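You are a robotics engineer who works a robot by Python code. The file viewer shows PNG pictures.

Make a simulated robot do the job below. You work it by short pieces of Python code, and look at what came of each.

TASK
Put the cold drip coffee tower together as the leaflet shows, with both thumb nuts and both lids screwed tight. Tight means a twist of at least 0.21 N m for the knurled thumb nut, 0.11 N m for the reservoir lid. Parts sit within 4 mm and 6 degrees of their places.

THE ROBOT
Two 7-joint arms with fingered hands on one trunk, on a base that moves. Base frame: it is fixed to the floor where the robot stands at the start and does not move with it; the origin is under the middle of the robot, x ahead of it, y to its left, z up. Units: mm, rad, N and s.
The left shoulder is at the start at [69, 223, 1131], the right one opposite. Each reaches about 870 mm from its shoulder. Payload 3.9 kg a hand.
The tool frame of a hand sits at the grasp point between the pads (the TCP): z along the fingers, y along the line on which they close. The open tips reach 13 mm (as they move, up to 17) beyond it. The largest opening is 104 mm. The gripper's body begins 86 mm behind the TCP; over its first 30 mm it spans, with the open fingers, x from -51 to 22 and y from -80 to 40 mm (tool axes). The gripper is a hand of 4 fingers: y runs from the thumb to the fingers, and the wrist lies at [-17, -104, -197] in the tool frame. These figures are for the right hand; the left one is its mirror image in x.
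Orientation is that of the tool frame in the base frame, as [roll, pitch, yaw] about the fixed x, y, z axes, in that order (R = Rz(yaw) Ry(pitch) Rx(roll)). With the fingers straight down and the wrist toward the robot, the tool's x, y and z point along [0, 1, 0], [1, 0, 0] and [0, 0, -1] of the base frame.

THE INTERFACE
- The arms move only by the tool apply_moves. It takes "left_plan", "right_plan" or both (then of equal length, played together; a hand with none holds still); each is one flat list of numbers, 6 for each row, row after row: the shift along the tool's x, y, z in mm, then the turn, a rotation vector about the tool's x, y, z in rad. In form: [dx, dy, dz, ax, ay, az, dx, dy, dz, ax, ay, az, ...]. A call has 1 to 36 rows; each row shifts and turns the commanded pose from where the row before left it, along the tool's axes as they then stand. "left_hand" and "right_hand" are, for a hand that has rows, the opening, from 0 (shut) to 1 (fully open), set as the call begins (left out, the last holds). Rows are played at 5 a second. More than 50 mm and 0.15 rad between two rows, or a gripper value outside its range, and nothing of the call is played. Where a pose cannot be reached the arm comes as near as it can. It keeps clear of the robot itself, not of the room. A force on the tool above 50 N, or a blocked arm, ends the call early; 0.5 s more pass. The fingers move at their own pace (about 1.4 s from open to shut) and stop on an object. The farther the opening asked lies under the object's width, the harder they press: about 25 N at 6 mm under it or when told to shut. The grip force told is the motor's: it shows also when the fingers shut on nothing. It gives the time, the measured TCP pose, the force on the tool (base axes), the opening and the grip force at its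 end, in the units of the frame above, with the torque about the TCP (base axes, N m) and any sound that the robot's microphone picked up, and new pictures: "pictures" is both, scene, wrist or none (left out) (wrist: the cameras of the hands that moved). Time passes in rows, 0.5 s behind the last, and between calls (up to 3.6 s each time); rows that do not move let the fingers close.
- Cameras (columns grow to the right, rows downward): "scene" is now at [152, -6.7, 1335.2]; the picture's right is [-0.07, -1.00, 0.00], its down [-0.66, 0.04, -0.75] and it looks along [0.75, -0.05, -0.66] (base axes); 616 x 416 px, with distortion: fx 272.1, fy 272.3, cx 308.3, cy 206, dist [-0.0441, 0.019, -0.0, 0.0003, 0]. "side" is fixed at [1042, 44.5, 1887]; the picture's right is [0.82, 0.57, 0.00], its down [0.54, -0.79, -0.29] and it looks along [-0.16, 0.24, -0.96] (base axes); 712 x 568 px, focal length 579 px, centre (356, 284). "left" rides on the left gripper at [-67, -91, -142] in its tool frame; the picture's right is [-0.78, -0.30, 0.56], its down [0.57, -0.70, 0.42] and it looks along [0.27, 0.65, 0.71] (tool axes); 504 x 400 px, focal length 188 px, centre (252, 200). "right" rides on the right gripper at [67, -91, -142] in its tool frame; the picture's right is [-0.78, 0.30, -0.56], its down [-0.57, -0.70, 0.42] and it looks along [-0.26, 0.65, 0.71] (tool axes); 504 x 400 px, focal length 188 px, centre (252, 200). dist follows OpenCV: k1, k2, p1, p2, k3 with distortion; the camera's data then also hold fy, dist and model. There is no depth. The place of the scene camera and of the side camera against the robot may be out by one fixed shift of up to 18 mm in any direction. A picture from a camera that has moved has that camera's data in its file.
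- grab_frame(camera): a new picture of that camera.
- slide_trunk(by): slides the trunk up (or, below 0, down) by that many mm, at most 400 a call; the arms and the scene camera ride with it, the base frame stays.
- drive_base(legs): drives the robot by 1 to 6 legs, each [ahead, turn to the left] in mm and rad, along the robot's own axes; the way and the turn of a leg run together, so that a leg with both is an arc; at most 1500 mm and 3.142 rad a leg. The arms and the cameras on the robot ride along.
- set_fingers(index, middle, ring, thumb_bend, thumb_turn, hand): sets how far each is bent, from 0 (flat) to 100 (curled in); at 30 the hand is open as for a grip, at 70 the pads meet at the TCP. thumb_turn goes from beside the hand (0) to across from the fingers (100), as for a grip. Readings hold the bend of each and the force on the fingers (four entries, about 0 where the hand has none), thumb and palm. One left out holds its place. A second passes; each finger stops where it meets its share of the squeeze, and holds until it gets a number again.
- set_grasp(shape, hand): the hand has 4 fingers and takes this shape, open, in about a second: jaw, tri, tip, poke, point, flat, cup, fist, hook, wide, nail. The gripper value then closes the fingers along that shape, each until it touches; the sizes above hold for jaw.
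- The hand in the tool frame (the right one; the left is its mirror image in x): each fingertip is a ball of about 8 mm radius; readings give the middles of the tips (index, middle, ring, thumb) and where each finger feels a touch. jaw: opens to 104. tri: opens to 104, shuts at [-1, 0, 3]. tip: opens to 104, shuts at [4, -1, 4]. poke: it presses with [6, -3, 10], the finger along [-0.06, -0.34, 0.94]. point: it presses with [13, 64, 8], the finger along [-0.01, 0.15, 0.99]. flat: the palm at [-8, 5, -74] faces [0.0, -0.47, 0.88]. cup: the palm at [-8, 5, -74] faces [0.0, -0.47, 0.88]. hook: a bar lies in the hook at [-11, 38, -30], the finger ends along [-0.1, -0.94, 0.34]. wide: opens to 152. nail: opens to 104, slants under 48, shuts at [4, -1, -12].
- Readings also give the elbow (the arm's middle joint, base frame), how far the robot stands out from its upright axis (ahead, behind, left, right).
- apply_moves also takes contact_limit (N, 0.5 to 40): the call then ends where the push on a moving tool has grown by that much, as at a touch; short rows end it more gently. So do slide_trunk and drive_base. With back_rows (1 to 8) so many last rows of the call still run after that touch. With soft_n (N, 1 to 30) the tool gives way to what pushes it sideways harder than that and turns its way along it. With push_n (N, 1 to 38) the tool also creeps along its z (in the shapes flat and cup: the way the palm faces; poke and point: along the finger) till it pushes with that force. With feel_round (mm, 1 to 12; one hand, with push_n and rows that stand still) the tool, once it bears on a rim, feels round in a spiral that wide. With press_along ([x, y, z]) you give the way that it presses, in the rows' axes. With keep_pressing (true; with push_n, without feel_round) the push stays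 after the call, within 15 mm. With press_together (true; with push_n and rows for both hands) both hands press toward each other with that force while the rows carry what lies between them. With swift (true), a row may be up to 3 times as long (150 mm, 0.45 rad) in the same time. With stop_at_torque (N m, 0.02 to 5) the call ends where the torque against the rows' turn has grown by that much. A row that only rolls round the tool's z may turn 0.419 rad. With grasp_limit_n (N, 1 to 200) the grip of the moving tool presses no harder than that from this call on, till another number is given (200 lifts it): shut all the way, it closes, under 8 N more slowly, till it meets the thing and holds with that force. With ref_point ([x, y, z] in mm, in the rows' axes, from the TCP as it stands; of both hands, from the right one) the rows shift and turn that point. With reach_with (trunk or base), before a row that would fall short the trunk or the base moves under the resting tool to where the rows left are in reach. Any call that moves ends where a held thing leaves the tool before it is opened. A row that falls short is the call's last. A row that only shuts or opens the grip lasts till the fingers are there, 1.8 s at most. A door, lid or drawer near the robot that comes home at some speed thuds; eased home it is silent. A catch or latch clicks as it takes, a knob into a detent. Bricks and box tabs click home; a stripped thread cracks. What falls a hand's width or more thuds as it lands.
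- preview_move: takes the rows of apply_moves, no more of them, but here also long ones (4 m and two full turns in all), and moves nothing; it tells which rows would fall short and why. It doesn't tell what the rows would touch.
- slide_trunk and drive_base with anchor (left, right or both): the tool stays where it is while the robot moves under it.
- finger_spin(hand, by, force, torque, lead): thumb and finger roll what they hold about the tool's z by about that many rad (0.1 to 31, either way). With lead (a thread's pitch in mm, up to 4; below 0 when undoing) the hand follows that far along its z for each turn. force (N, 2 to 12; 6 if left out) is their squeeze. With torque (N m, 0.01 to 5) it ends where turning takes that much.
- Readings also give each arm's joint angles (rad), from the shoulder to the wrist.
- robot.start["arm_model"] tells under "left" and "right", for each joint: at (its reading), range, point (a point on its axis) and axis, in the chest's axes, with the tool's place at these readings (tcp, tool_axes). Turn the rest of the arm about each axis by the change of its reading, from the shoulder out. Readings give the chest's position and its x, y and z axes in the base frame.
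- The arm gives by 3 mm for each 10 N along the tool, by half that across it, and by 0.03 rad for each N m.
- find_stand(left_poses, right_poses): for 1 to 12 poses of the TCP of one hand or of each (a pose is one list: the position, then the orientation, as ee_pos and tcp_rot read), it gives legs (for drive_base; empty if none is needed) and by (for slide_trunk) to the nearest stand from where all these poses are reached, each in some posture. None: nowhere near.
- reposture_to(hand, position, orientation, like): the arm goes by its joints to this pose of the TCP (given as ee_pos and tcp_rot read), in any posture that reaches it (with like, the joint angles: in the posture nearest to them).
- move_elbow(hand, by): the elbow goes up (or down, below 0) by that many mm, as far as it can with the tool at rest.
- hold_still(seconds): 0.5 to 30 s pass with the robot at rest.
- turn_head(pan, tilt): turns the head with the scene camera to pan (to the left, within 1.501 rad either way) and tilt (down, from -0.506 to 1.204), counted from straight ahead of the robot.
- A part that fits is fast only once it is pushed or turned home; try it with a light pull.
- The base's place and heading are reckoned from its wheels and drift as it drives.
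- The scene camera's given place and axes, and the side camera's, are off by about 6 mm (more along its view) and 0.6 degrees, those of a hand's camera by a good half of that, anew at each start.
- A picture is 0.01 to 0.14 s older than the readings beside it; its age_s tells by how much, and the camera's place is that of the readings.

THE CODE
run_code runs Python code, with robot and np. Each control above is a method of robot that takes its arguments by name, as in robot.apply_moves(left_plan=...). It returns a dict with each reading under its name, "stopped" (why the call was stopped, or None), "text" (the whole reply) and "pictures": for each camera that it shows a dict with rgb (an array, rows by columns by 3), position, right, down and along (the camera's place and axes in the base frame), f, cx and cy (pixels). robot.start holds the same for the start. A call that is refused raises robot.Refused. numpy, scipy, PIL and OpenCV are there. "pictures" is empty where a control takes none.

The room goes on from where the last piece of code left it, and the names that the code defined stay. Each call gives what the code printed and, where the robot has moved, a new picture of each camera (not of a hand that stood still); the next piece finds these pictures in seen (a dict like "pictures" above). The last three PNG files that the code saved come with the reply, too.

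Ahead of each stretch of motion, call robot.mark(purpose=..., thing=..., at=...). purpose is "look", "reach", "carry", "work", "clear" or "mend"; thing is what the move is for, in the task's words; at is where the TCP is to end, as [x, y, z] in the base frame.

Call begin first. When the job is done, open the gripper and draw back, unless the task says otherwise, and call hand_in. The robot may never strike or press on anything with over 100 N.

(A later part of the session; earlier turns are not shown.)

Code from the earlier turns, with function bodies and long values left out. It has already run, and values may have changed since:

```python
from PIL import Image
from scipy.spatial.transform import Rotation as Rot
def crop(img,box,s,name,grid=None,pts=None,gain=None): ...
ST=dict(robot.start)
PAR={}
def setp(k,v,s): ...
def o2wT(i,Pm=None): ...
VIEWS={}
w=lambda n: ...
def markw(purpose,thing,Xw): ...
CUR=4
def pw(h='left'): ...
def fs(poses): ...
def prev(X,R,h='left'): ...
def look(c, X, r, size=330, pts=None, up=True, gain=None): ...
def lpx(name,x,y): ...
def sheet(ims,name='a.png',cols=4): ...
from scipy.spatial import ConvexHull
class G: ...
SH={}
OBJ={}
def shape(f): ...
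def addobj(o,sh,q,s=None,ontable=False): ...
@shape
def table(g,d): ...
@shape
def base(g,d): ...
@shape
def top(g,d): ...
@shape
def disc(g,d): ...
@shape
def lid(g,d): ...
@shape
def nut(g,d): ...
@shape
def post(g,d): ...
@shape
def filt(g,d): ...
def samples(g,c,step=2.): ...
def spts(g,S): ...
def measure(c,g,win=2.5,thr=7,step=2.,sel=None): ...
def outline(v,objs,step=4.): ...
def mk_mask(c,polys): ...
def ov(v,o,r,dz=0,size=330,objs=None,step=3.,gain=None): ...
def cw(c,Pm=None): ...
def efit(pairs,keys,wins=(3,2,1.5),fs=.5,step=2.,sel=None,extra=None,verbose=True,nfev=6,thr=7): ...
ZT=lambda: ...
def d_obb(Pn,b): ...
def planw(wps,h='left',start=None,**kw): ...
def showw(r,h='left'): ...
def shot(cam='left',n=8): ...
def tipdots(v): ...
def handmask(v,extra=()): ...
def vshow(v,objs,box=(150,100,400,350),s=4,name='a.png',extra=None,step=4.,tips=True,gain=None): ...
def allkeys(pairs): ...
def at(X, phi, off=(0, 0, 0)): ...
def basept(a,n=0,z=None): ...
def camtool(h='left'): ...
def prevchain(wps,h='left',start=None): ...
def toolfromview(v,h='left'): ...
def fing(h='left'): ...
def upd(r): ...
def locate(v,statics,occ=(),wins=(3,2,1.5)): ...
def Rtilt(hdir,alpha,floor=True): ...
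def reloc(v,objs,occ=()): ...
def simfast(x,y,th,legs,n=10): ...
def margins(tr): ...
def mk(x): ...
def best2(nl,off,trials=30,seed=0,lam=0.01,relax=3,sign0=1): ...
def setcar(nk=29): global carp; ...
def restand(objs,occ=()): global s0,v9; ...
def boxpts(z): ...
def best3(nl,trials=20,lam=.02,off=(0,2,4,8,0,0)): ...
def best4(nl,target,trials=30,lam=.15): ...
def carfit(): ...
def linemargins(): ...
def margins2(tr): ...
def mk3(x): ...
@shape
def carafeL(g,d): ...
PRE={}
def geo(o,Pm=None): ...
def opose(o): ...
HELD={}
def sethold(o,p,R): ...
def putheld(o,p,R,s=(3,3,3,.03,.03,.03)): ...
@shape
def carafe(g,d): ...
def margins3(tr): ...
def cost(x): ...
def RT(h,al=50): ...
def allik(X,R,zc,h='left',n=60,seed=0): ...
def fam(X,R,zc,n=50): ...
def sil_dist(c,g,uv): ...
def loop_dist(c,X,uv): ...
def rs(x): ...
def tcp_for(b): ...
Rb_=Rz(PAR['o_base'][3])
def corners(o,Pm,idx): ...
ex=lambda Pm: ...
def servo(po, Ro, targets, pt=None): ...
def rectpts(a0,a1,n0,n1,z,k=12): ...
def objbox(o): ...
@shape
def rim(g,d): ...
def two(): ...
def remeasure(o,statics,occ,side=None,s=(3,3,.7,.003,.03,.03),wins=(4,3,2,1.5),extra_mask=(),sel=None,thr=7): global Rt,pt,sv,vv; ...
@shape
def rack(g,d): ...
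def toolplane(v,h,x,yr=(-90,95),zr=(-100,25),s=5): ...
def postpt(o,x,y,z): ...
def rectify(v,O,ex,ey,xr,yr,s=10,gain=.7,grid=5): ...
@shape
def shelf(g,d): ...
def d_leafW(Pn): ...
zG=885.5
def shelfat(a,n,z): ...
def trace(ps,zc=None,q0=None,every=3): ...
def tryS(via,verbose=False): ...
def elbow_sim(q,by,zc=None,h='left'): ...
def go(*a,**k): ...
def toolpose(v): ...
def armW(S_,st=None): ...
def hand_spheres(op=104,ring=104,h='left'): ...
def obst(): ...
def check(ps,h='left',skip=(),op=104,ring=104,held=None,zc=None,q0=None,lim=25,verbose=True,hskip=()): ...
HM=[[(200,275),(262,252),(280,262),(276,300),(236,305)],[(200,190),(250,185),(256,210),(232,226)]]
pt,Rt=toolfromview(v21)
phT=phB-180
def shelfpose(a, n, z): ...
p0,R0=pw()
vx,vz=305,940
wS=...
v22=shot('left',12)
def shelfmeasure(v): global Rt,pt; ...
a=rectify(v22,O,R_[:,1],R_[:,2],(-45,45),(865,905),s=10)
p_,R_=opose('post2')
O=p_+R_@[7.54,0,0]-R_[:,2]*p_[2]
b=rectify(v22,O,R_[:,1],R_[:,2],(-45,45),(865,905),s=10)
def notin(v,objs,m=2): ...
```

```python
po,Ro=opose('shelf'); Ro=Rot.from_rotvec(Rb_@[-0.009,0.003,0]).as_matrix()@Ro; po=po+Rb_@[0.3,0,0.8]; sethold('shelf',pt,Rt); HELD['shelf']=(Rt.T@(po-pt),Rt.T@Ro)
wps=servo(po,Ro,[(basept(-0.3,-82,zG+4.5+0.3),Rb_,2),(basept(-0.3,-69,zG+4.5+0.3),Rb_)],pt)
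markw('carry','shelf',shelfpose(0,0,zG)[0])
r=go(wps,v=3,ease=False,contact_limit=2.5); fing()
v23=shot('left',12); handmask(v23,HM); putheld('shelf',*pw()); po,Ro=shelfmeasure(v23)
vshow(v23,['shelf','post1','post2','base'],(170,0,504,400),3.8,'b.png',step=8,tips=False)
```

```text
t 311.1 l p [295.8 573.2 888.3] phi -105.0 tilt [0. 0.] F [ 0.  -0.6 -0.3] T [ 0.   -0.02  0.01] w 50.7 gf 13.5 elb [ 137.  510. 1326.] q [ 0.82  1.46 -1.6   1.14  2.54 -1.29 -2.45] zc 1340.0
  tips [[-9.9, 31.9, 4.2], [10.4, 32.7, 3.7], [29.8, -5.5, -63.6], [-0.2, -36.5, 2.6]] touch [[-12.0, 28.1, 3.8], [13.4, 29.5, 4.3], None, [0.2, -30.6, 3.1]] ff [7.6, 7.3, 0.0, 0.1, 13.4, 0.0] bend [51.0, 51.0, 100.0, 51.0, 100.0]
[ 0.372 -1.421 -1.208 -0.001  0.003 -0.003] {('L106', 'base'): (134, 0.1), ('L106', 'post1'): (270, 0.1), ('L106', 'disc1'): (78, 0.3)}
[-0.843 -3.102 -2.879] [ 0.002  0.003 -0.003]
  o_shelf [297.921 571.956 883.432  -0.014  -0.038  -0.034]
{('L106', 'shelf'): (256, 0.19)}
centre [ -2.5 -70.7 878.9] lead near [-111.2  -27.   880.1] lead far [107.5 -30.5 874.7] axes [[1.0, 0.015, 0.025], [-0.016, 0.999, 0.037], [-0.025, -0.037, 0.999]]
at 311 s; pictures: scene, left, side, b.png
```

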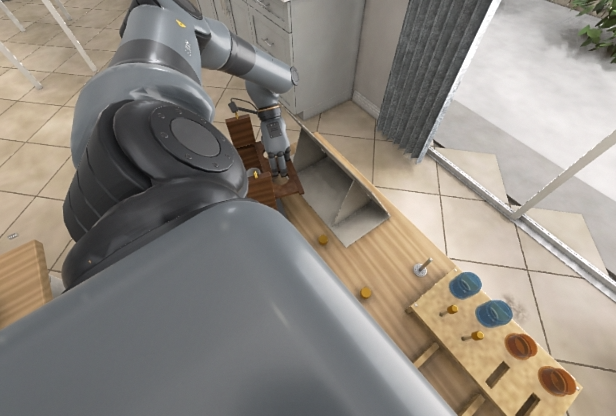

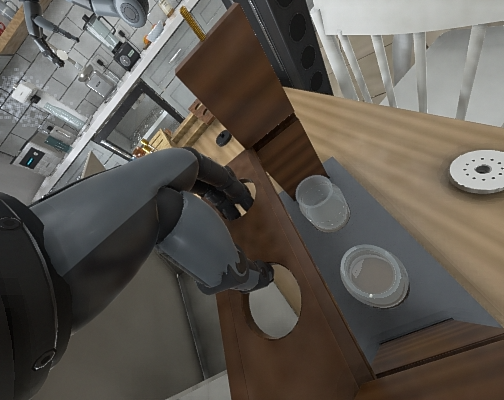

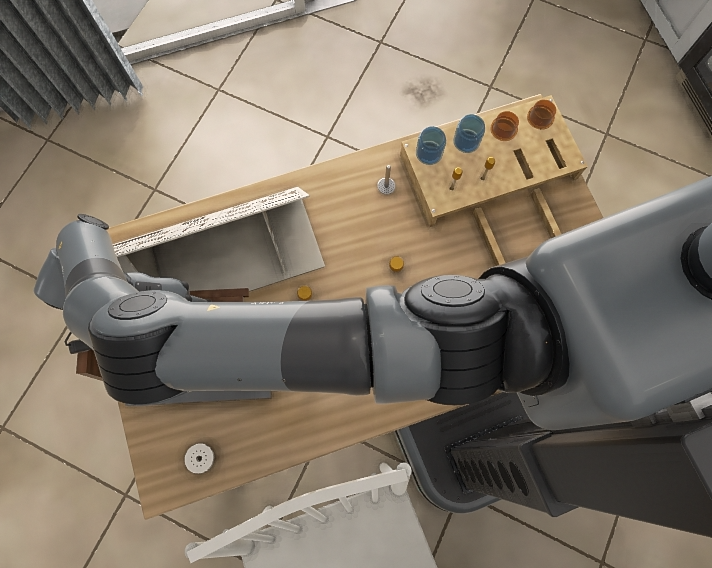

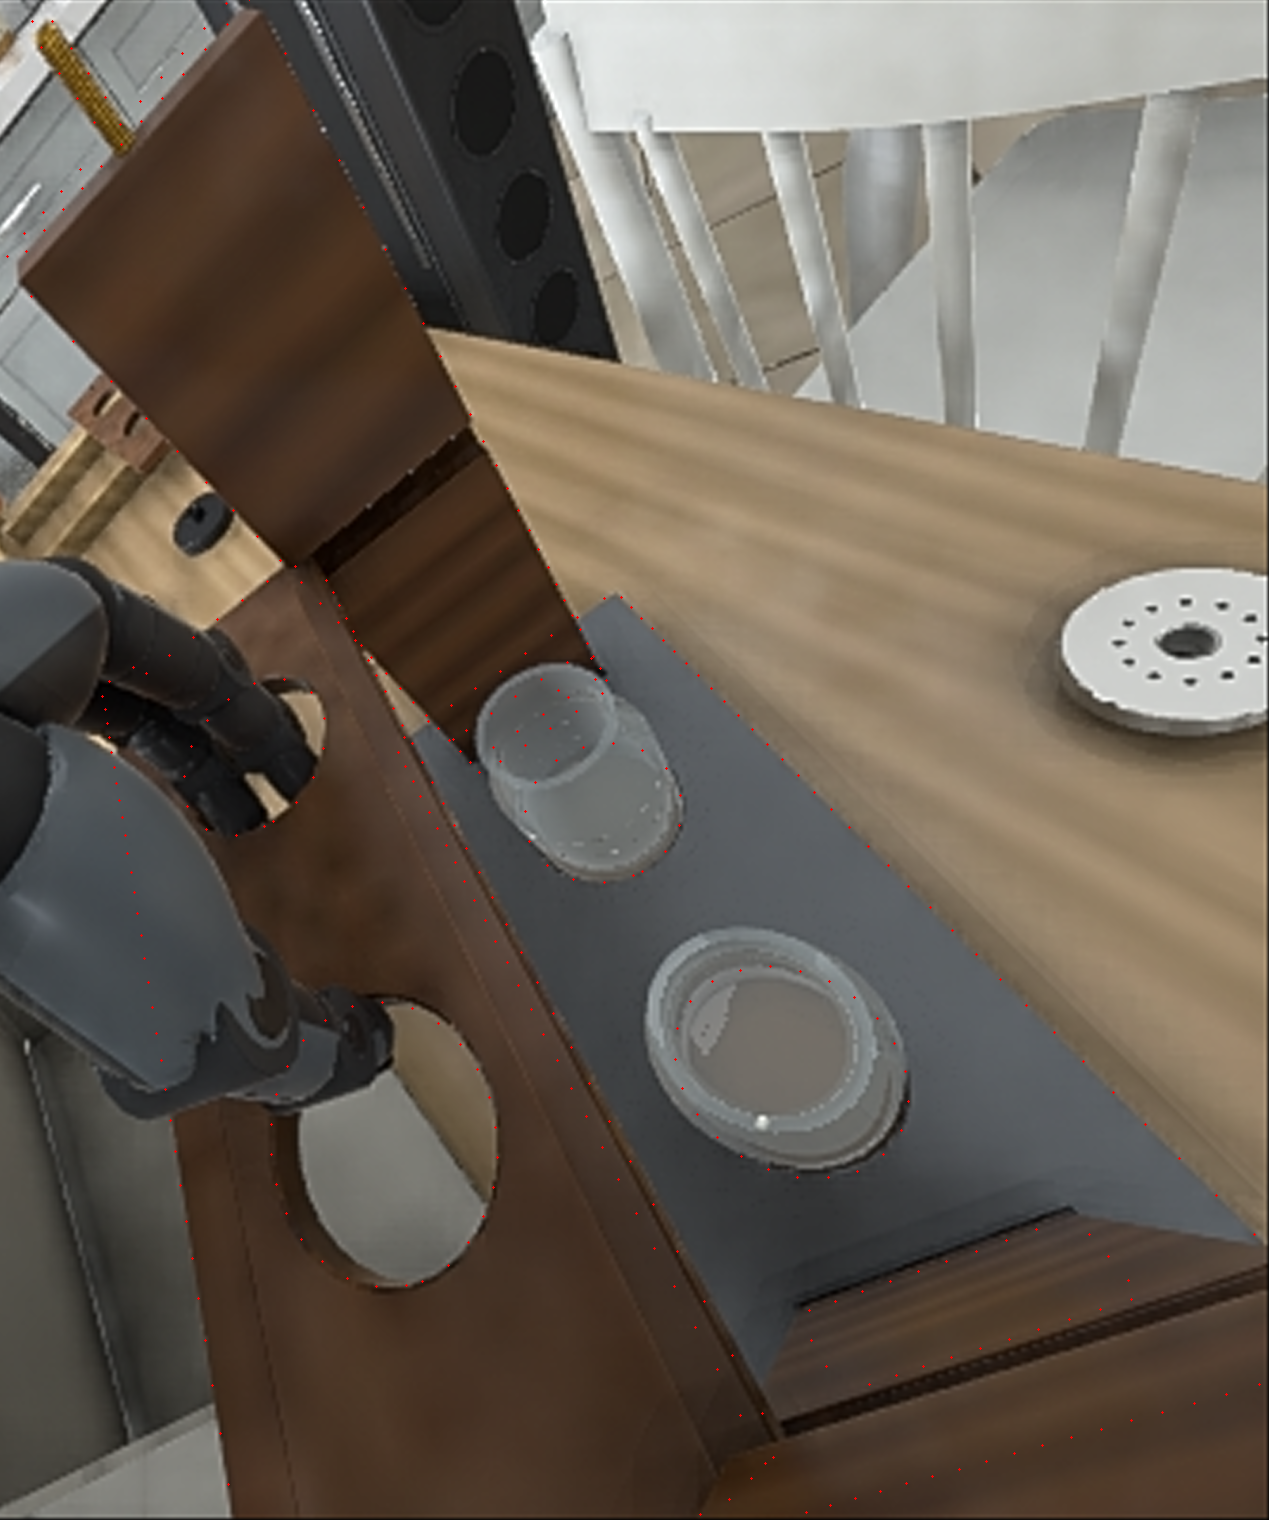

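```python
c23=shot('scene',6); s23=shot('side')
a=crop(VIEWS[v23],(225,120,285,170),15,None,gain=.45); b=crop(VIEWS[v23],(345,350,405,400),15,None,gain=.45)
c_=look(c23,basept(0,-20,920),170,900,gain=.6,pts=outline(c23,['post1','post2'],10))[75:825]; d_=look(s23,basept(100,0,950),90,900,pts=outline(s23,['post2'],6))[75:825]
sheet([a,b,c_,d_],'a.png',2)
```

```text
at 311 s; pictures: a.png
```

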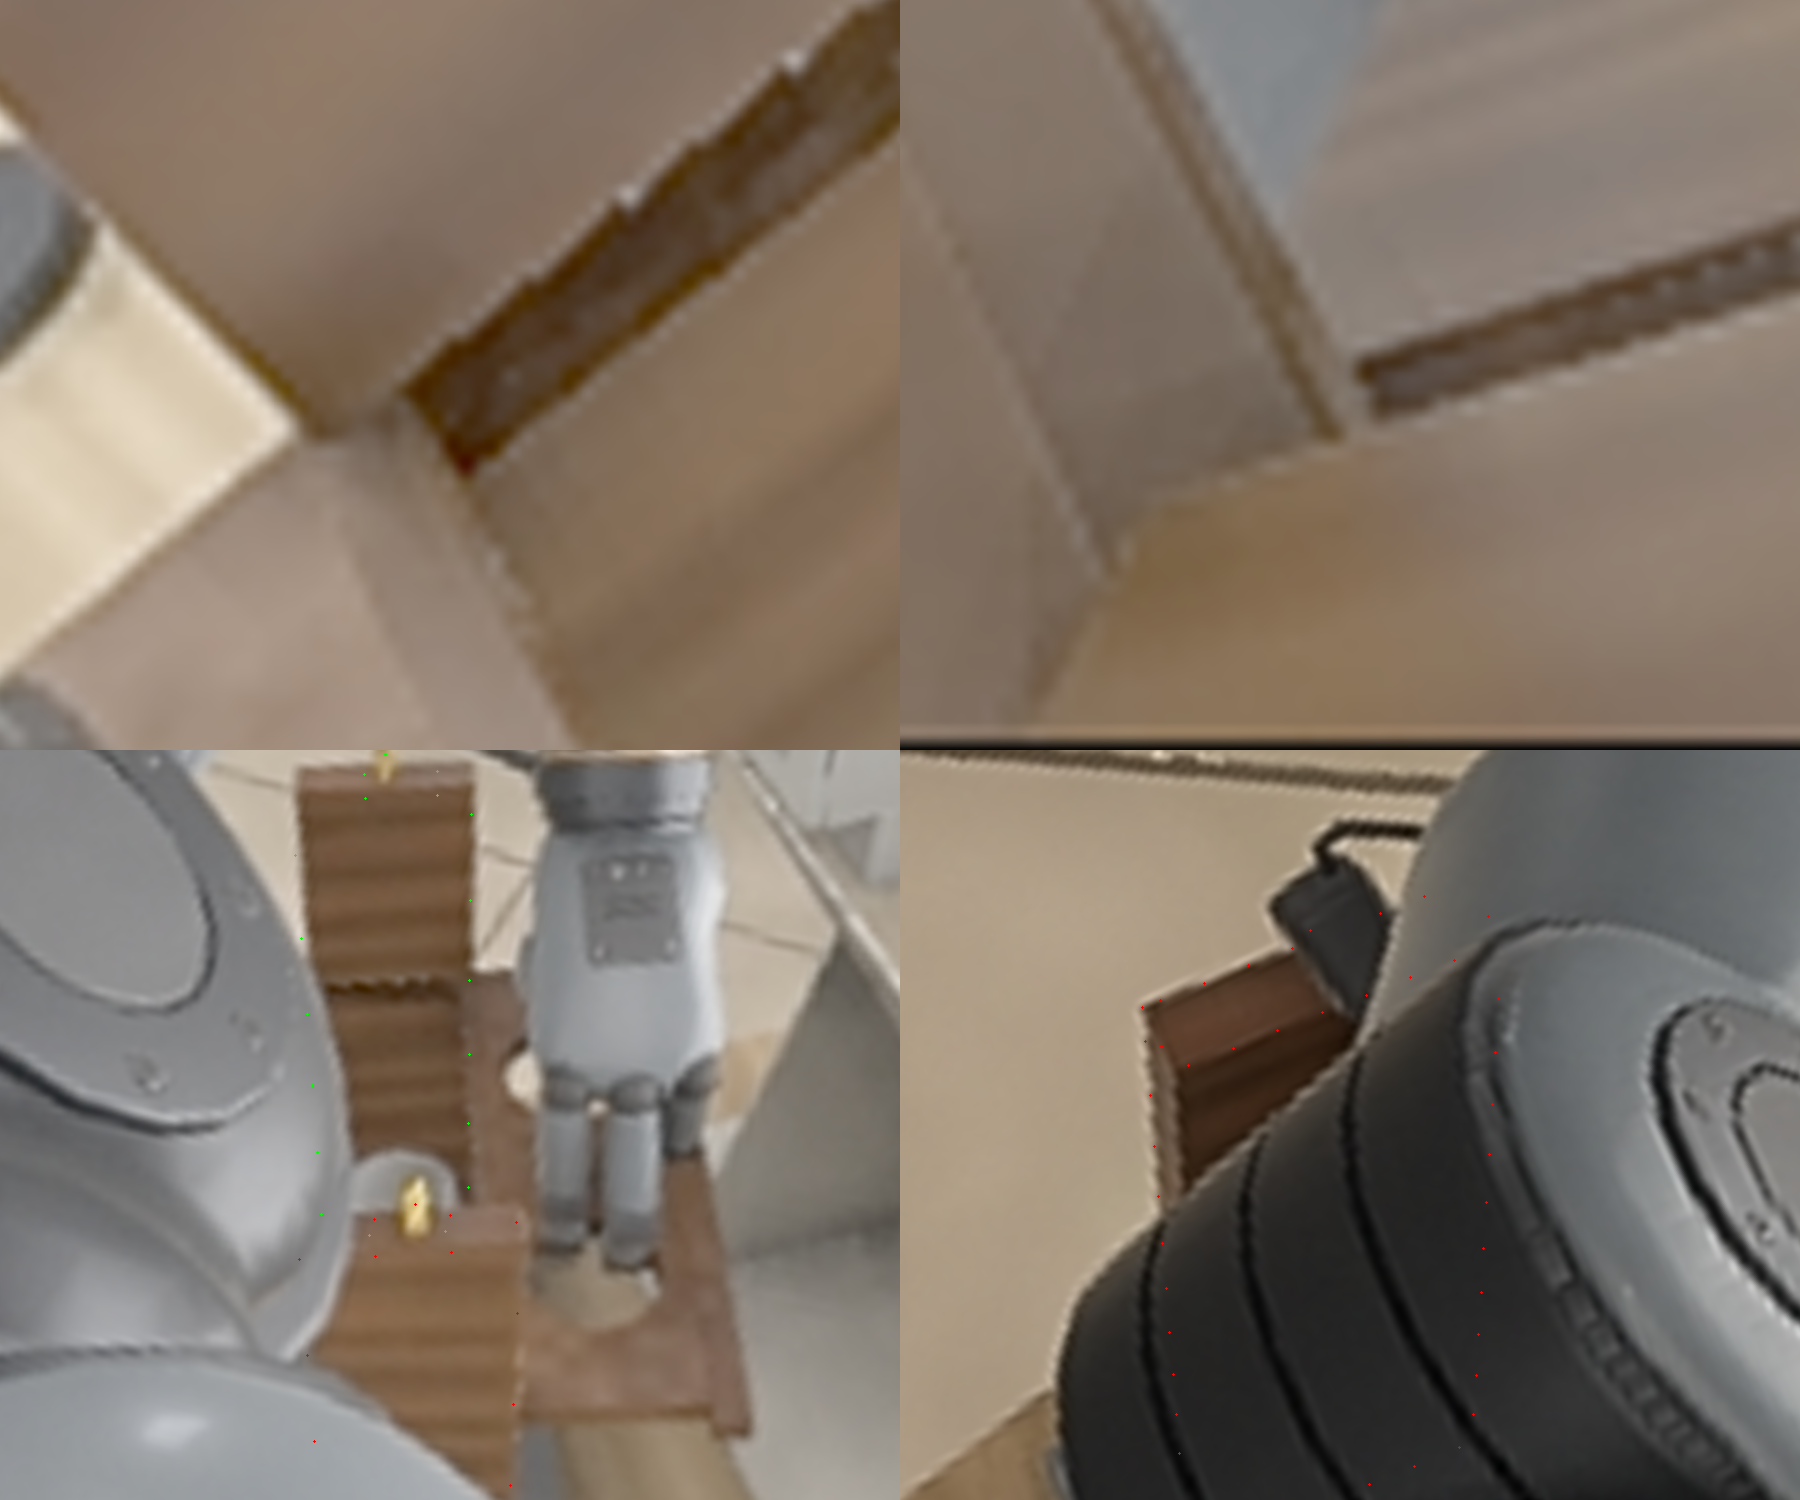

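```python
p0,R0=pw(); nB=Rb_[:,1]; aB=Rb_[:,0]
r=go([(p0+nB*36+aB*0.5,R0)],v=4,ease=False,contact_limit=2.5,tail=2); fing(); print(Rb_.T@(pw()[0]-basept(0,0,0)),Rb_.T@(o2wT(CUR)[0]@np.array(ST['left_mean force'])))
v24=shot('left',12); handmask(v24,HM); putheld('shelf',*pw()); s24=shot('side'); c24=shot('scene')
def locbase(v,objs=('base','disc1'),occ=('car1','car2','post1','post2','shelf')):
    global pt,Rt
    locate(v,list(objs),occ=list(occ)); pt,Rt=toolfromview(v); print('  tool',Rb_.T@(pt-basept(0,0,0)),(pt-pw()[0]).round(1)); return pt,Rt
locbase(v24); putheld('shelf',pt,Rt)
a=vshow(v24,['shelf','post1','base'],(130,0,504,400),2.5,None,step=8,tips=False); d_=look(s24,basept(0,0,930),200,1000,pts=outline(s24,['post2','post1'],8))
Image.fromarray(np.hstack([a,d_])).save('a.png')
```

```text
t 313.3 l p [271.8 579.3 887.3] phi -105.0 tilt [-0.1  0.1] F [ 0.   0.7 -0.4] T [-0.01  0.01  0.01] w 50.6 gf 14.2 elb [ 125.  517. 1330.] q [ 0.78  1.51 -1.59  1.19  2.54 -1.28 -2.48] zc 1340.0
   > stopped in row 9 (left hand): the force on the tool changed by as much as was asked; the commanded pose now lies on the row's line, as far along as the tool got
  tips [[-9.9, 31.9, 4.2], [10.4, 32.7, 3.7], [30.3, -3.1, -64.2], [-0.2, -36.5, 2.6]] touch [[-12.5, 27.6, 3.8], [13.7, 29.1, 4.5], None, [0.0, -30.6, 2.9]] ff [7.6, 7.6, 0.0, 0.0, 13.7, 0.1] bend [51.0, 51.0, 100.0, 50.0, 100.0]
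[ -2.408 -43.363 887.3  ] [-0.213  0.257  0.57 ]
  view L109 [ 1.075 -1.91   1.015 -0.     0.003 -0.001] {'base': (134, 0.19), 'disc1': (103, 0.16)}
  tool [ -3.602 -44.627 888.391] [ 0.9 -1.5  1.1]
at 313 s; pictures: scene, left, side, a.png
```

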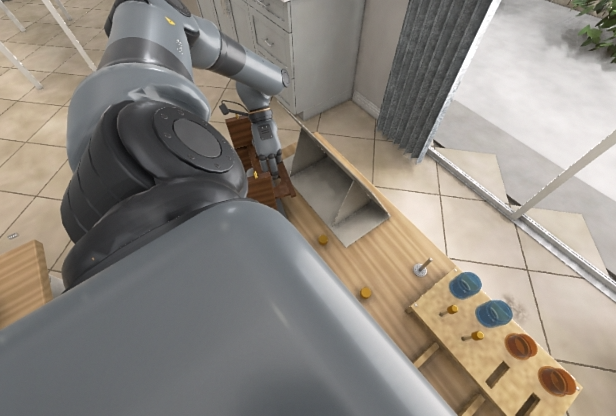

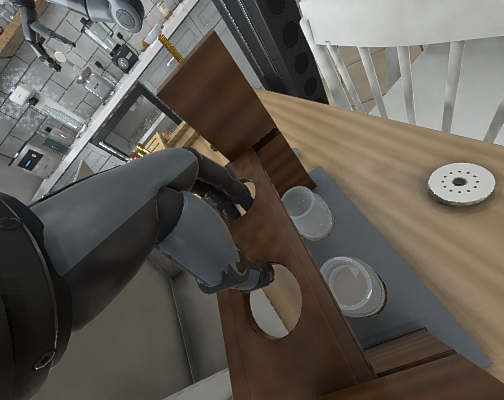

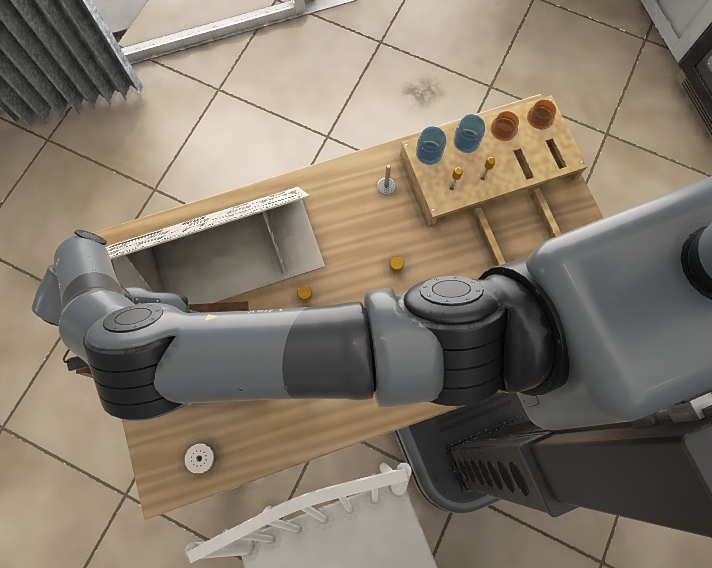

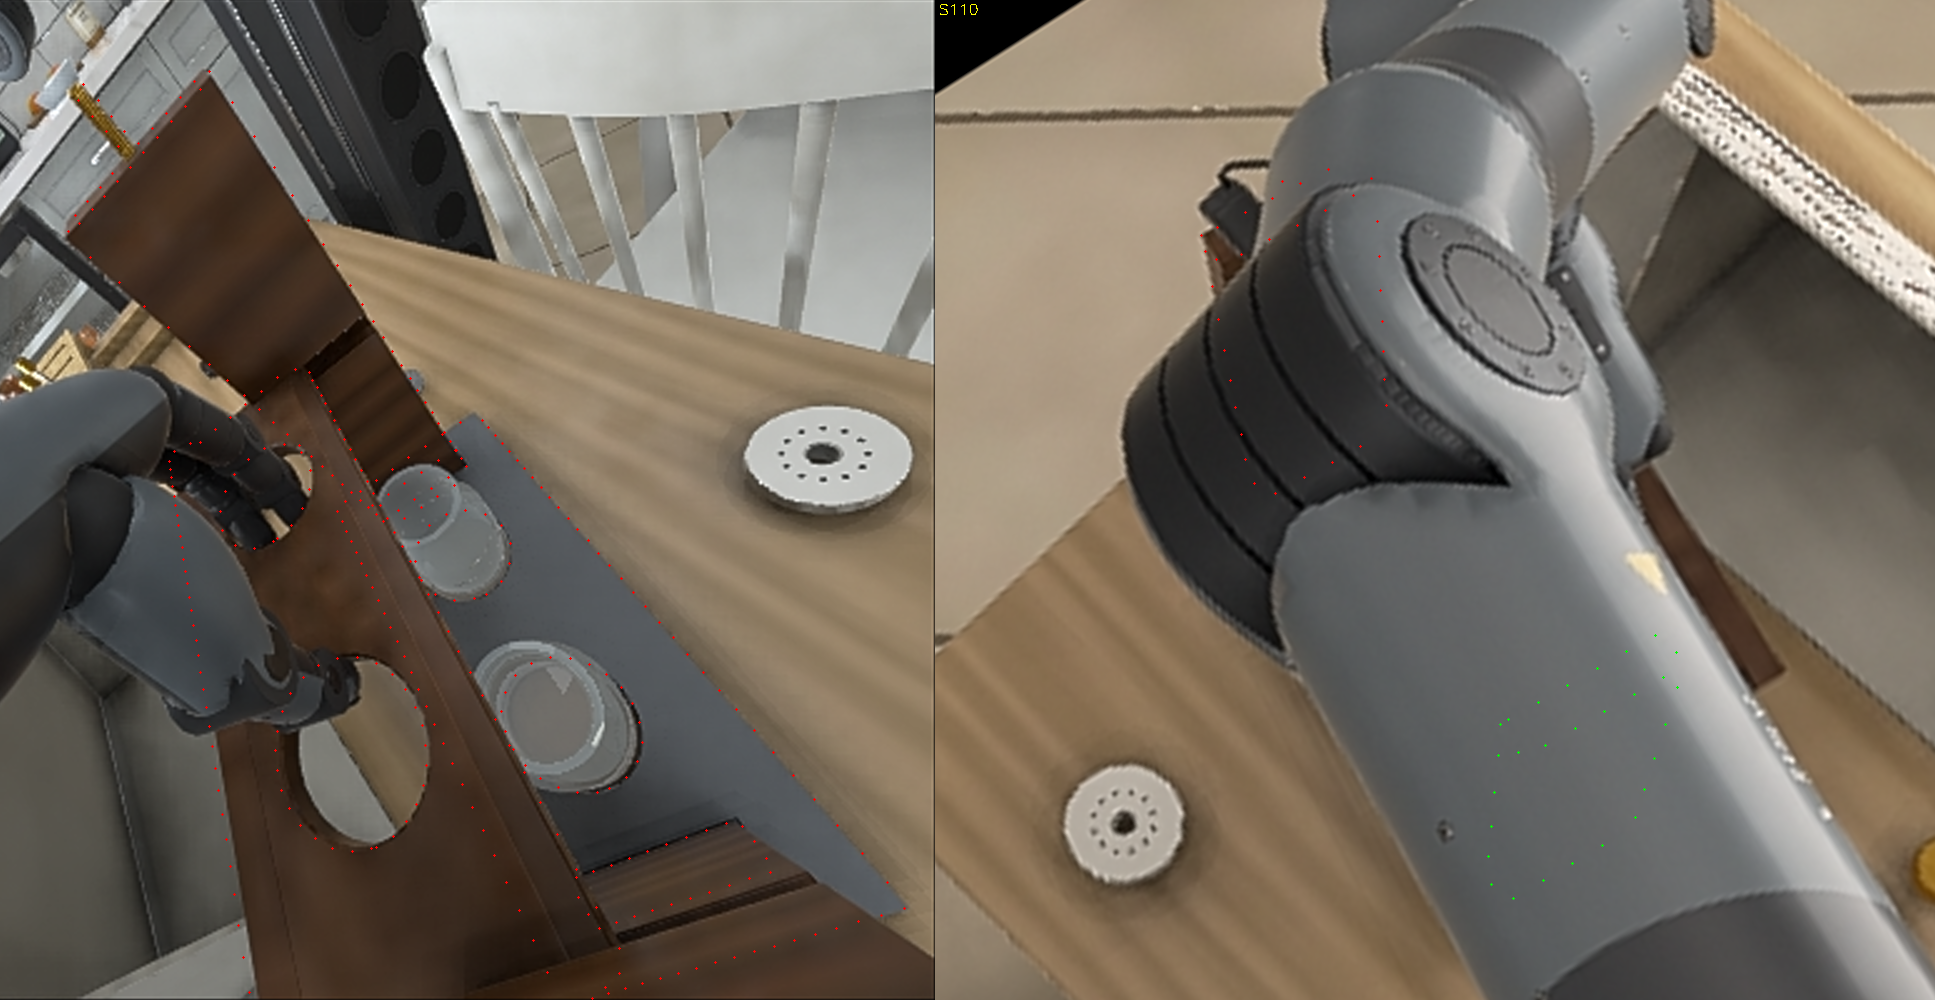

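```python
p0,R0=pw()
r=go([(p0+nB*5+[0,0,0.9],R0,0),(p0+nB*24+[0,0,0.9],R0)],v=3,ease=False,contact_limit=3.5,tail=3); fing(); print(Rb_.T@(pw()[0]-basept(0,0,0)),Rb_.T@(o2wT(CUR)[0]@np.array(ST['left_mean force'])))
v25=shot('left',12); handmask(v25,HM); putheld('shelf',*pw()); c25=shot('scene',4)
locbase(v25); putheld('shelf',pt,Rt)
a=vshow(v25,['post1','base'],(130,0,504,400),2.5,None,step=8,tips=False); d_=look(c25,basept(0,0,930),200,1000,pts=outline(c25,['post2','post1'],8))
Image.fromarray(np.hstack([a,d_])).save('a.png')
```

```text
t 316.0 l p [249.3 585.1 887.7] phi -105.0 tilt [0. 0.] F [ 0.1 -0.3 -0.5] T [-0.   -0.01  0.  ] w 50.6 gf 14.4 elb [ 114.  520. 1338.] q [ 0.74  1.55 -1.59  1.23  2.55 -1.26 -2.52] zc 1340.0
  tips [[-9.9, 31.9, 4.2], [10.4, 32.7, 3.7], [30.3, -3.1, -64.2], [-0.2, -36.5, 2.6]] touch [[-11.1, 28.1, 4.4], [14.4, 28.6, 3.6], None, [-0.2, -30.0, 3.0]] ff [7.8, 7.5, 0.0, 0.1, 13.6, 0.0] bend [51.0, 51.0, 100.0, 50.0, 100.0]
[ -3.011 -20.167 887.7  ] [ 0.142 -0.127 -1.27 ]
  view L112 [ 1.7   -1.259  0.682 -0.001  0.003 -0.002] {'base': (146, 0.11), 'disc1': (97, 0.16)}
  tool [ -3.72  -20.519 888.458] [ 0.1 -0.8  0.8]
at 316 s; pictures: scene, left, side, a.png
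```

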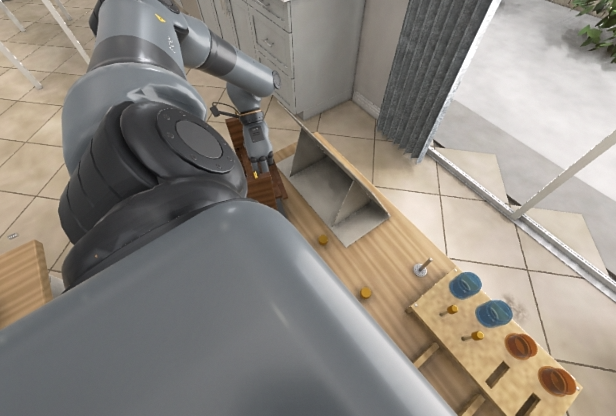

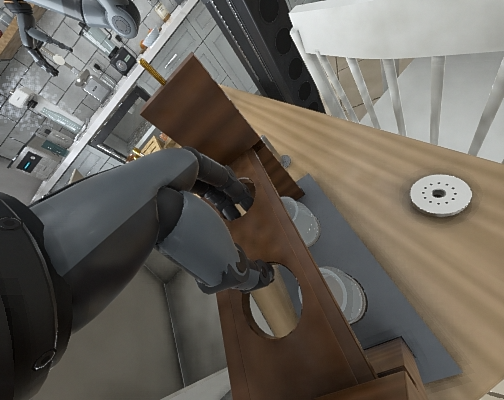

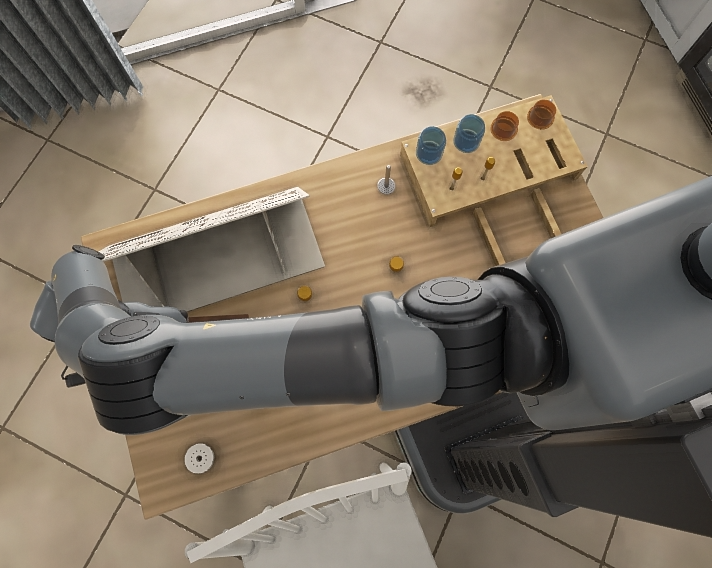

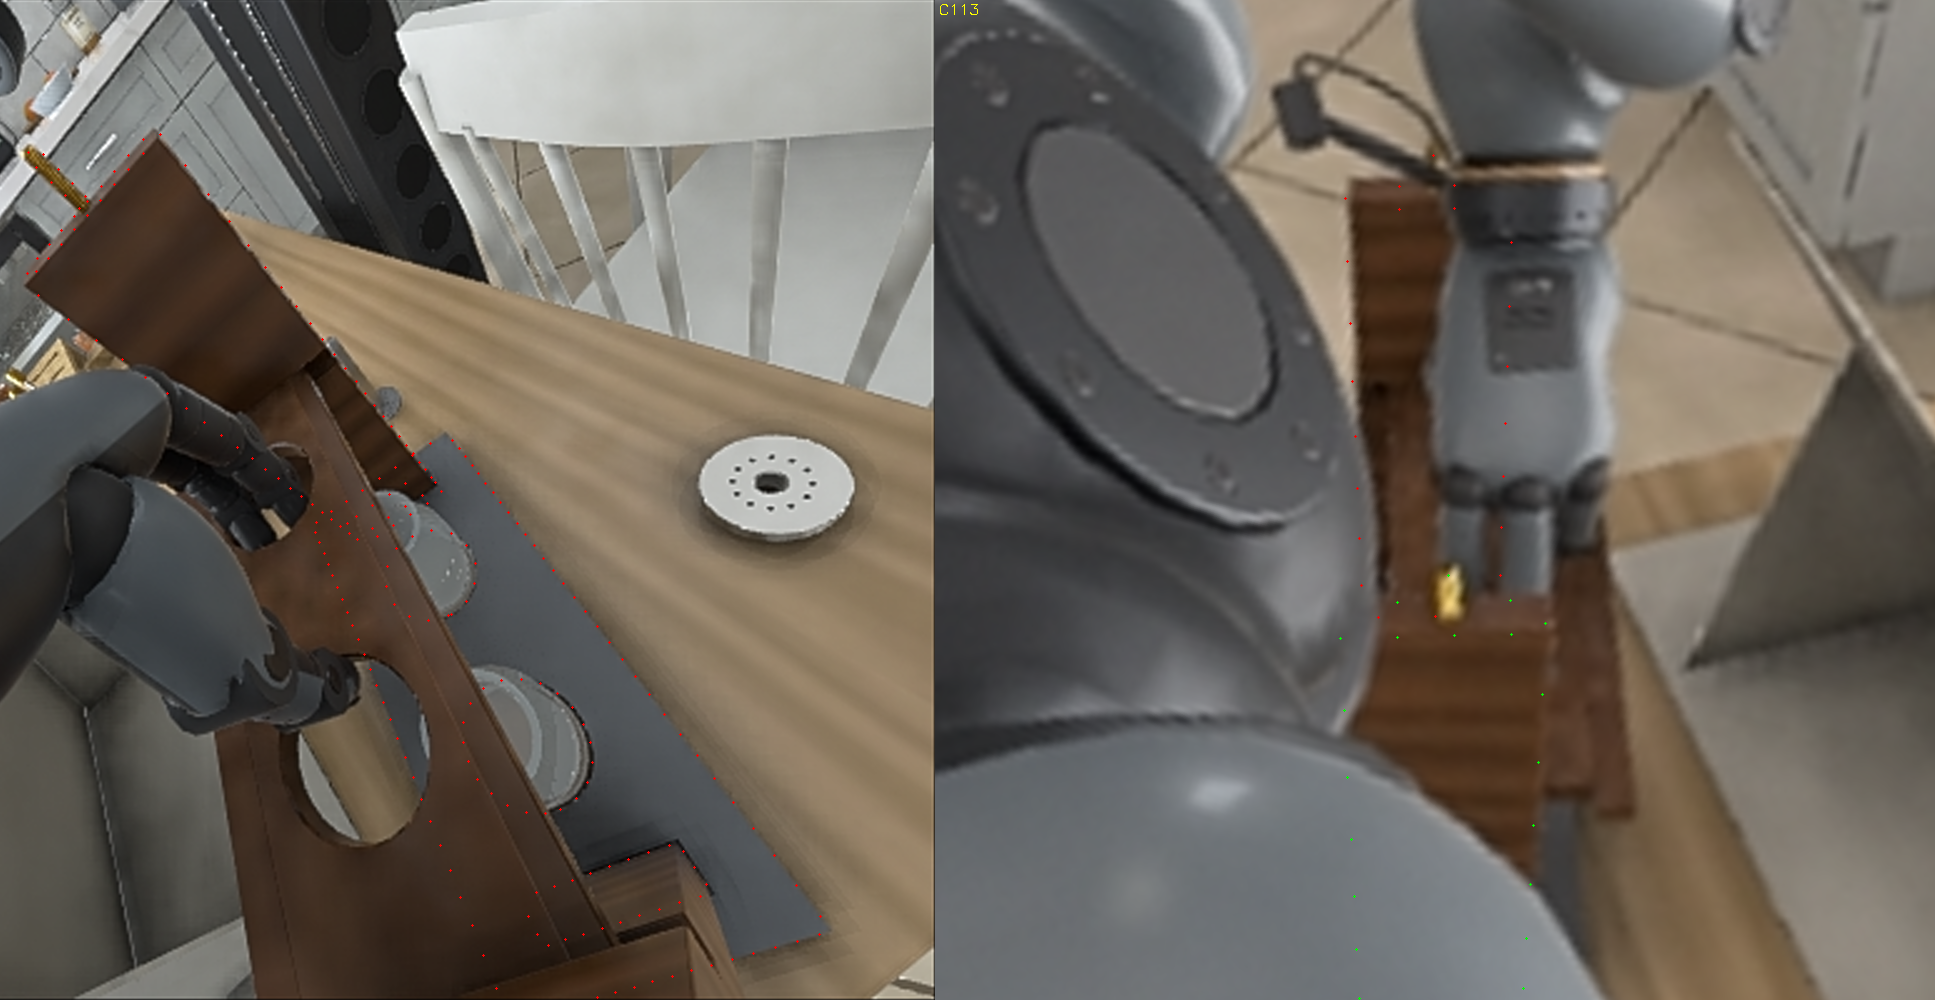

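```python
p0,R0=pw()
r=go([(p0+nB*22.3,R0)],v=3,ease=True,contact_limit=3,tail=3); fing(); print(Rb_.T@(pw()[0]-basept(0,0,0)),Rb_.T@(o2wT(CUR)[0]@np.array(ST['left_mean force'])))
v26=shot('left',12); handmask(v26,HM); putheld('shelf',*pw()); c26=shot('scene',6)
locbase(v26); PRE.pop('shelf'); setp('o_shelf',np.r_[basept(0,0,889.4),PAR['o_base'][3],0,0],[1,3,.5,.01,.002,.002])
print(efit([(v26,'shelf')],['o_shelf'],wins=(3,2,1.5),fs=.4,sel={'shelf':notin(v26,['post1','post2'])})); print(Rb_.T@(opose('shelf')[0]-basept(0,0,0)))
a=vshow(v26,['post1','shelf'],(130,0,504,400),2.5,None,step=8,tips=False); d_=look(c26,basept(0,0,930),200,1000,pts=outline(c26,['post2','post1','shelf'],8))
Image.fromarray(np.hstack([a,d_])).save('a.png')
```

```text
t 318.7 l p [229.7 592.  888.2] phi -105.0 tilt [0. 0.] F [ 0.8  0.3 -0.8] T [-0.03 -0.02  0.  ] w 50.6 gf 13.9 elb [ 105.  520. 1343.] q [ 0.7   1.59 -1.59  1.26  2.56 -1.25 -2.55] zc 1340.0
  tips [[-9.9, 31.9, 4.2], [10.4, 32.7, 3.7], [30.3, -3.1, -64.2], [-0.2, -36.5, 2.6]] touch [[-12.4, 28.3, 4.2], [14.0, 27.4, 4.4], None, [0.2, -29.8, 3.0]] ff [7.9, 7.4, 0.0, 0.0, 13.7, 0.0] bend [51.0, 51.0, 100.0, 50.0, 100.0]
[ -1.635   0.591 888.2  ] [ 0.175 -0.96  -0.49 ]
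  view L114 [ 1.81  -1.108 -0.76  -0.     0.002 -0.   ] {'base': (267, 0.27), 'disc1': (93, 0.22)}
  tool [ -4.34    0.976 888.258] [-1.1 -2.5  0.1]
  o_shelf [230.721 592.818 889.061   1.299   0.     -0.001]
{('L114', 'shelf'): (251, 0.3)}
[ -0.598  -0.203 889.061]
at 319 s; pictures: scene, left, side, a.png
```

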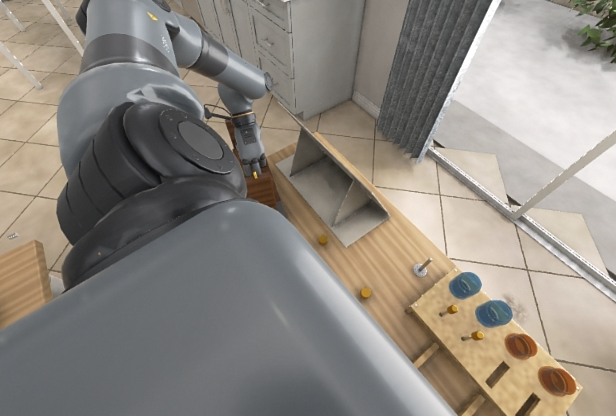

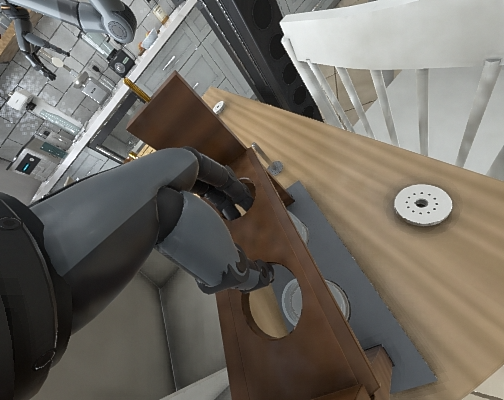

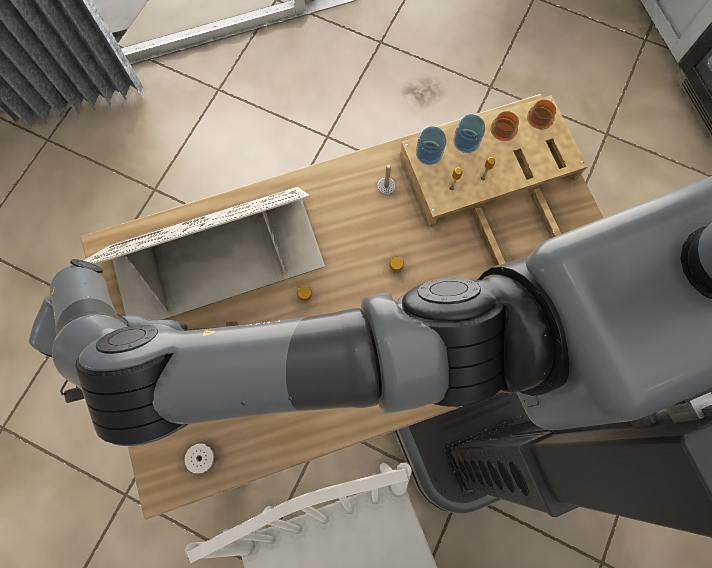

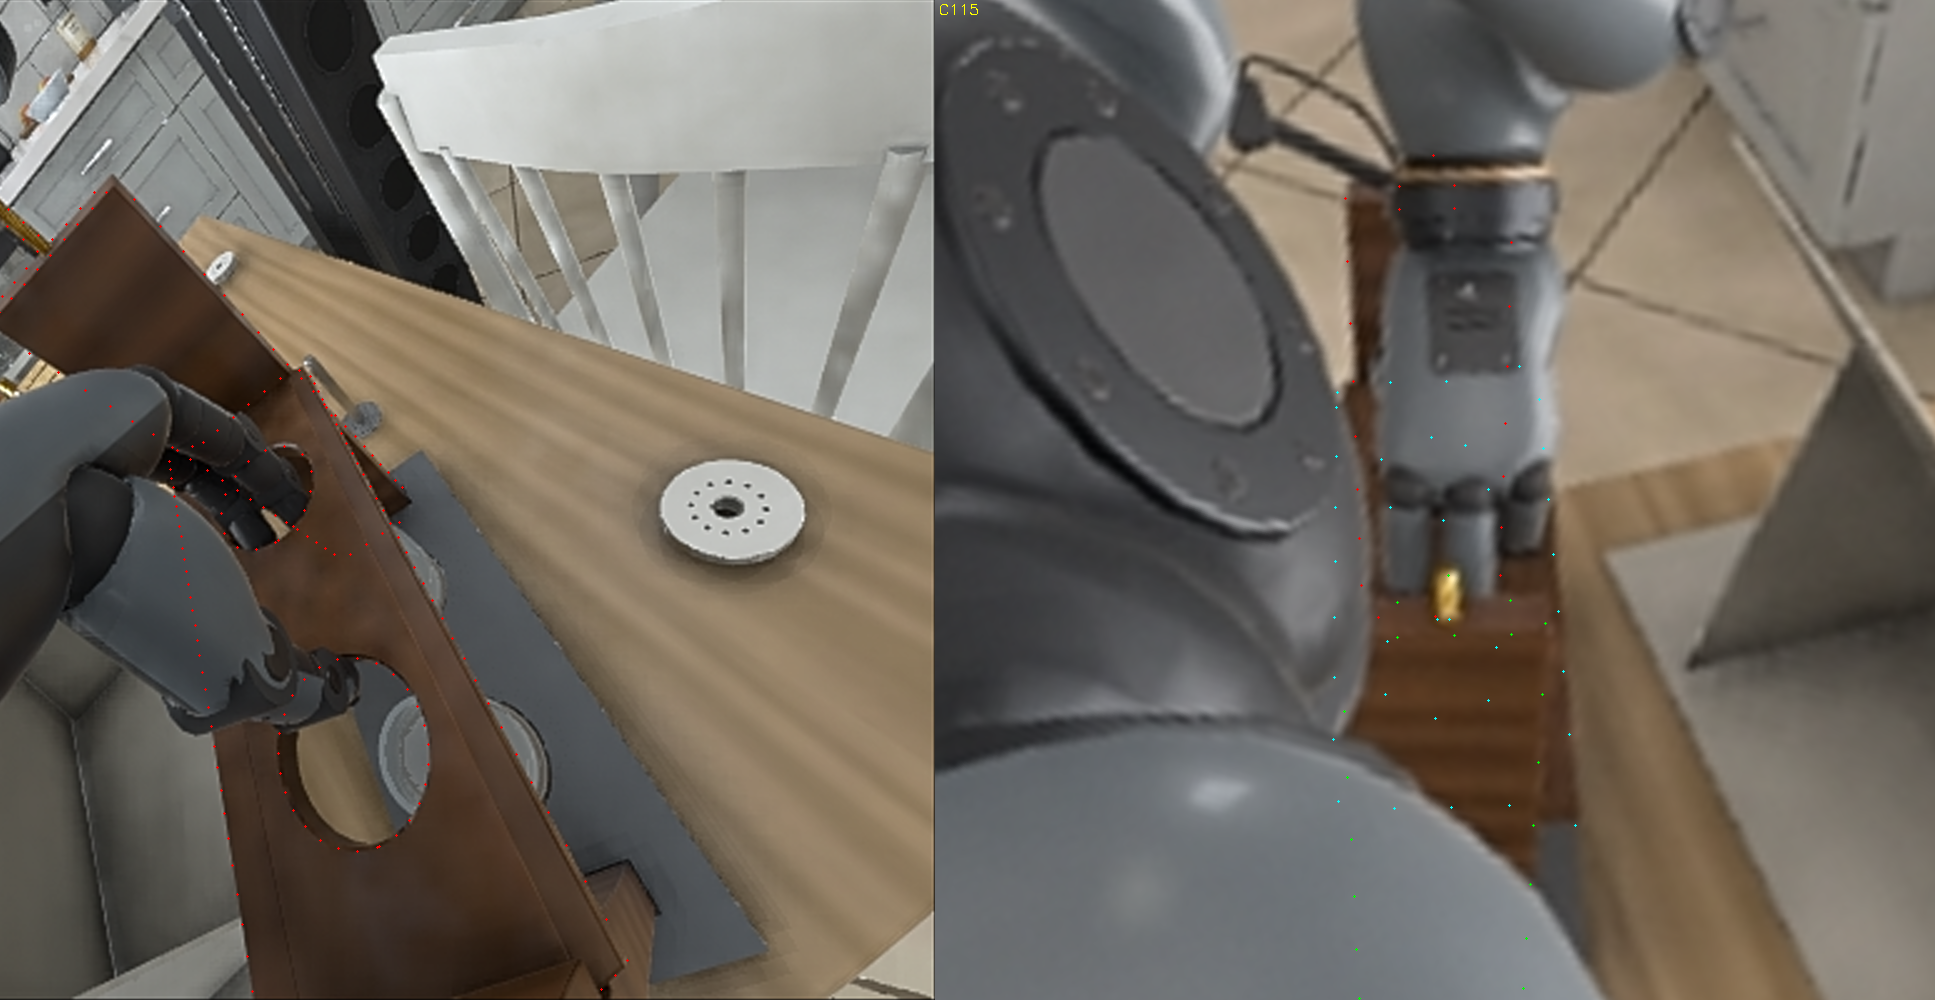

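```python
setp('o_shelf',np.r_[basept(0,0,889.3),PAR['o_base'][3],0,0],[1,1,.5,.01,.002,.002])
sheet([look(v,[505,-200,795],85,600,gain=.8) for v in ('L94','L96','L97')]+[look(v,[505,-30,810],85,600,gain=.8) for v in ('L76','L78','L63')],'a.png',3)
lv=[v for v in ('C0','L0','R0','L1','R1')]
X=np.array([470,505,855.]); sheet([look(v,X,230,900) for v in ('C0','R0')],'b.png',2)
```

```text
at 319 s; pictures: a.png, b.png
```

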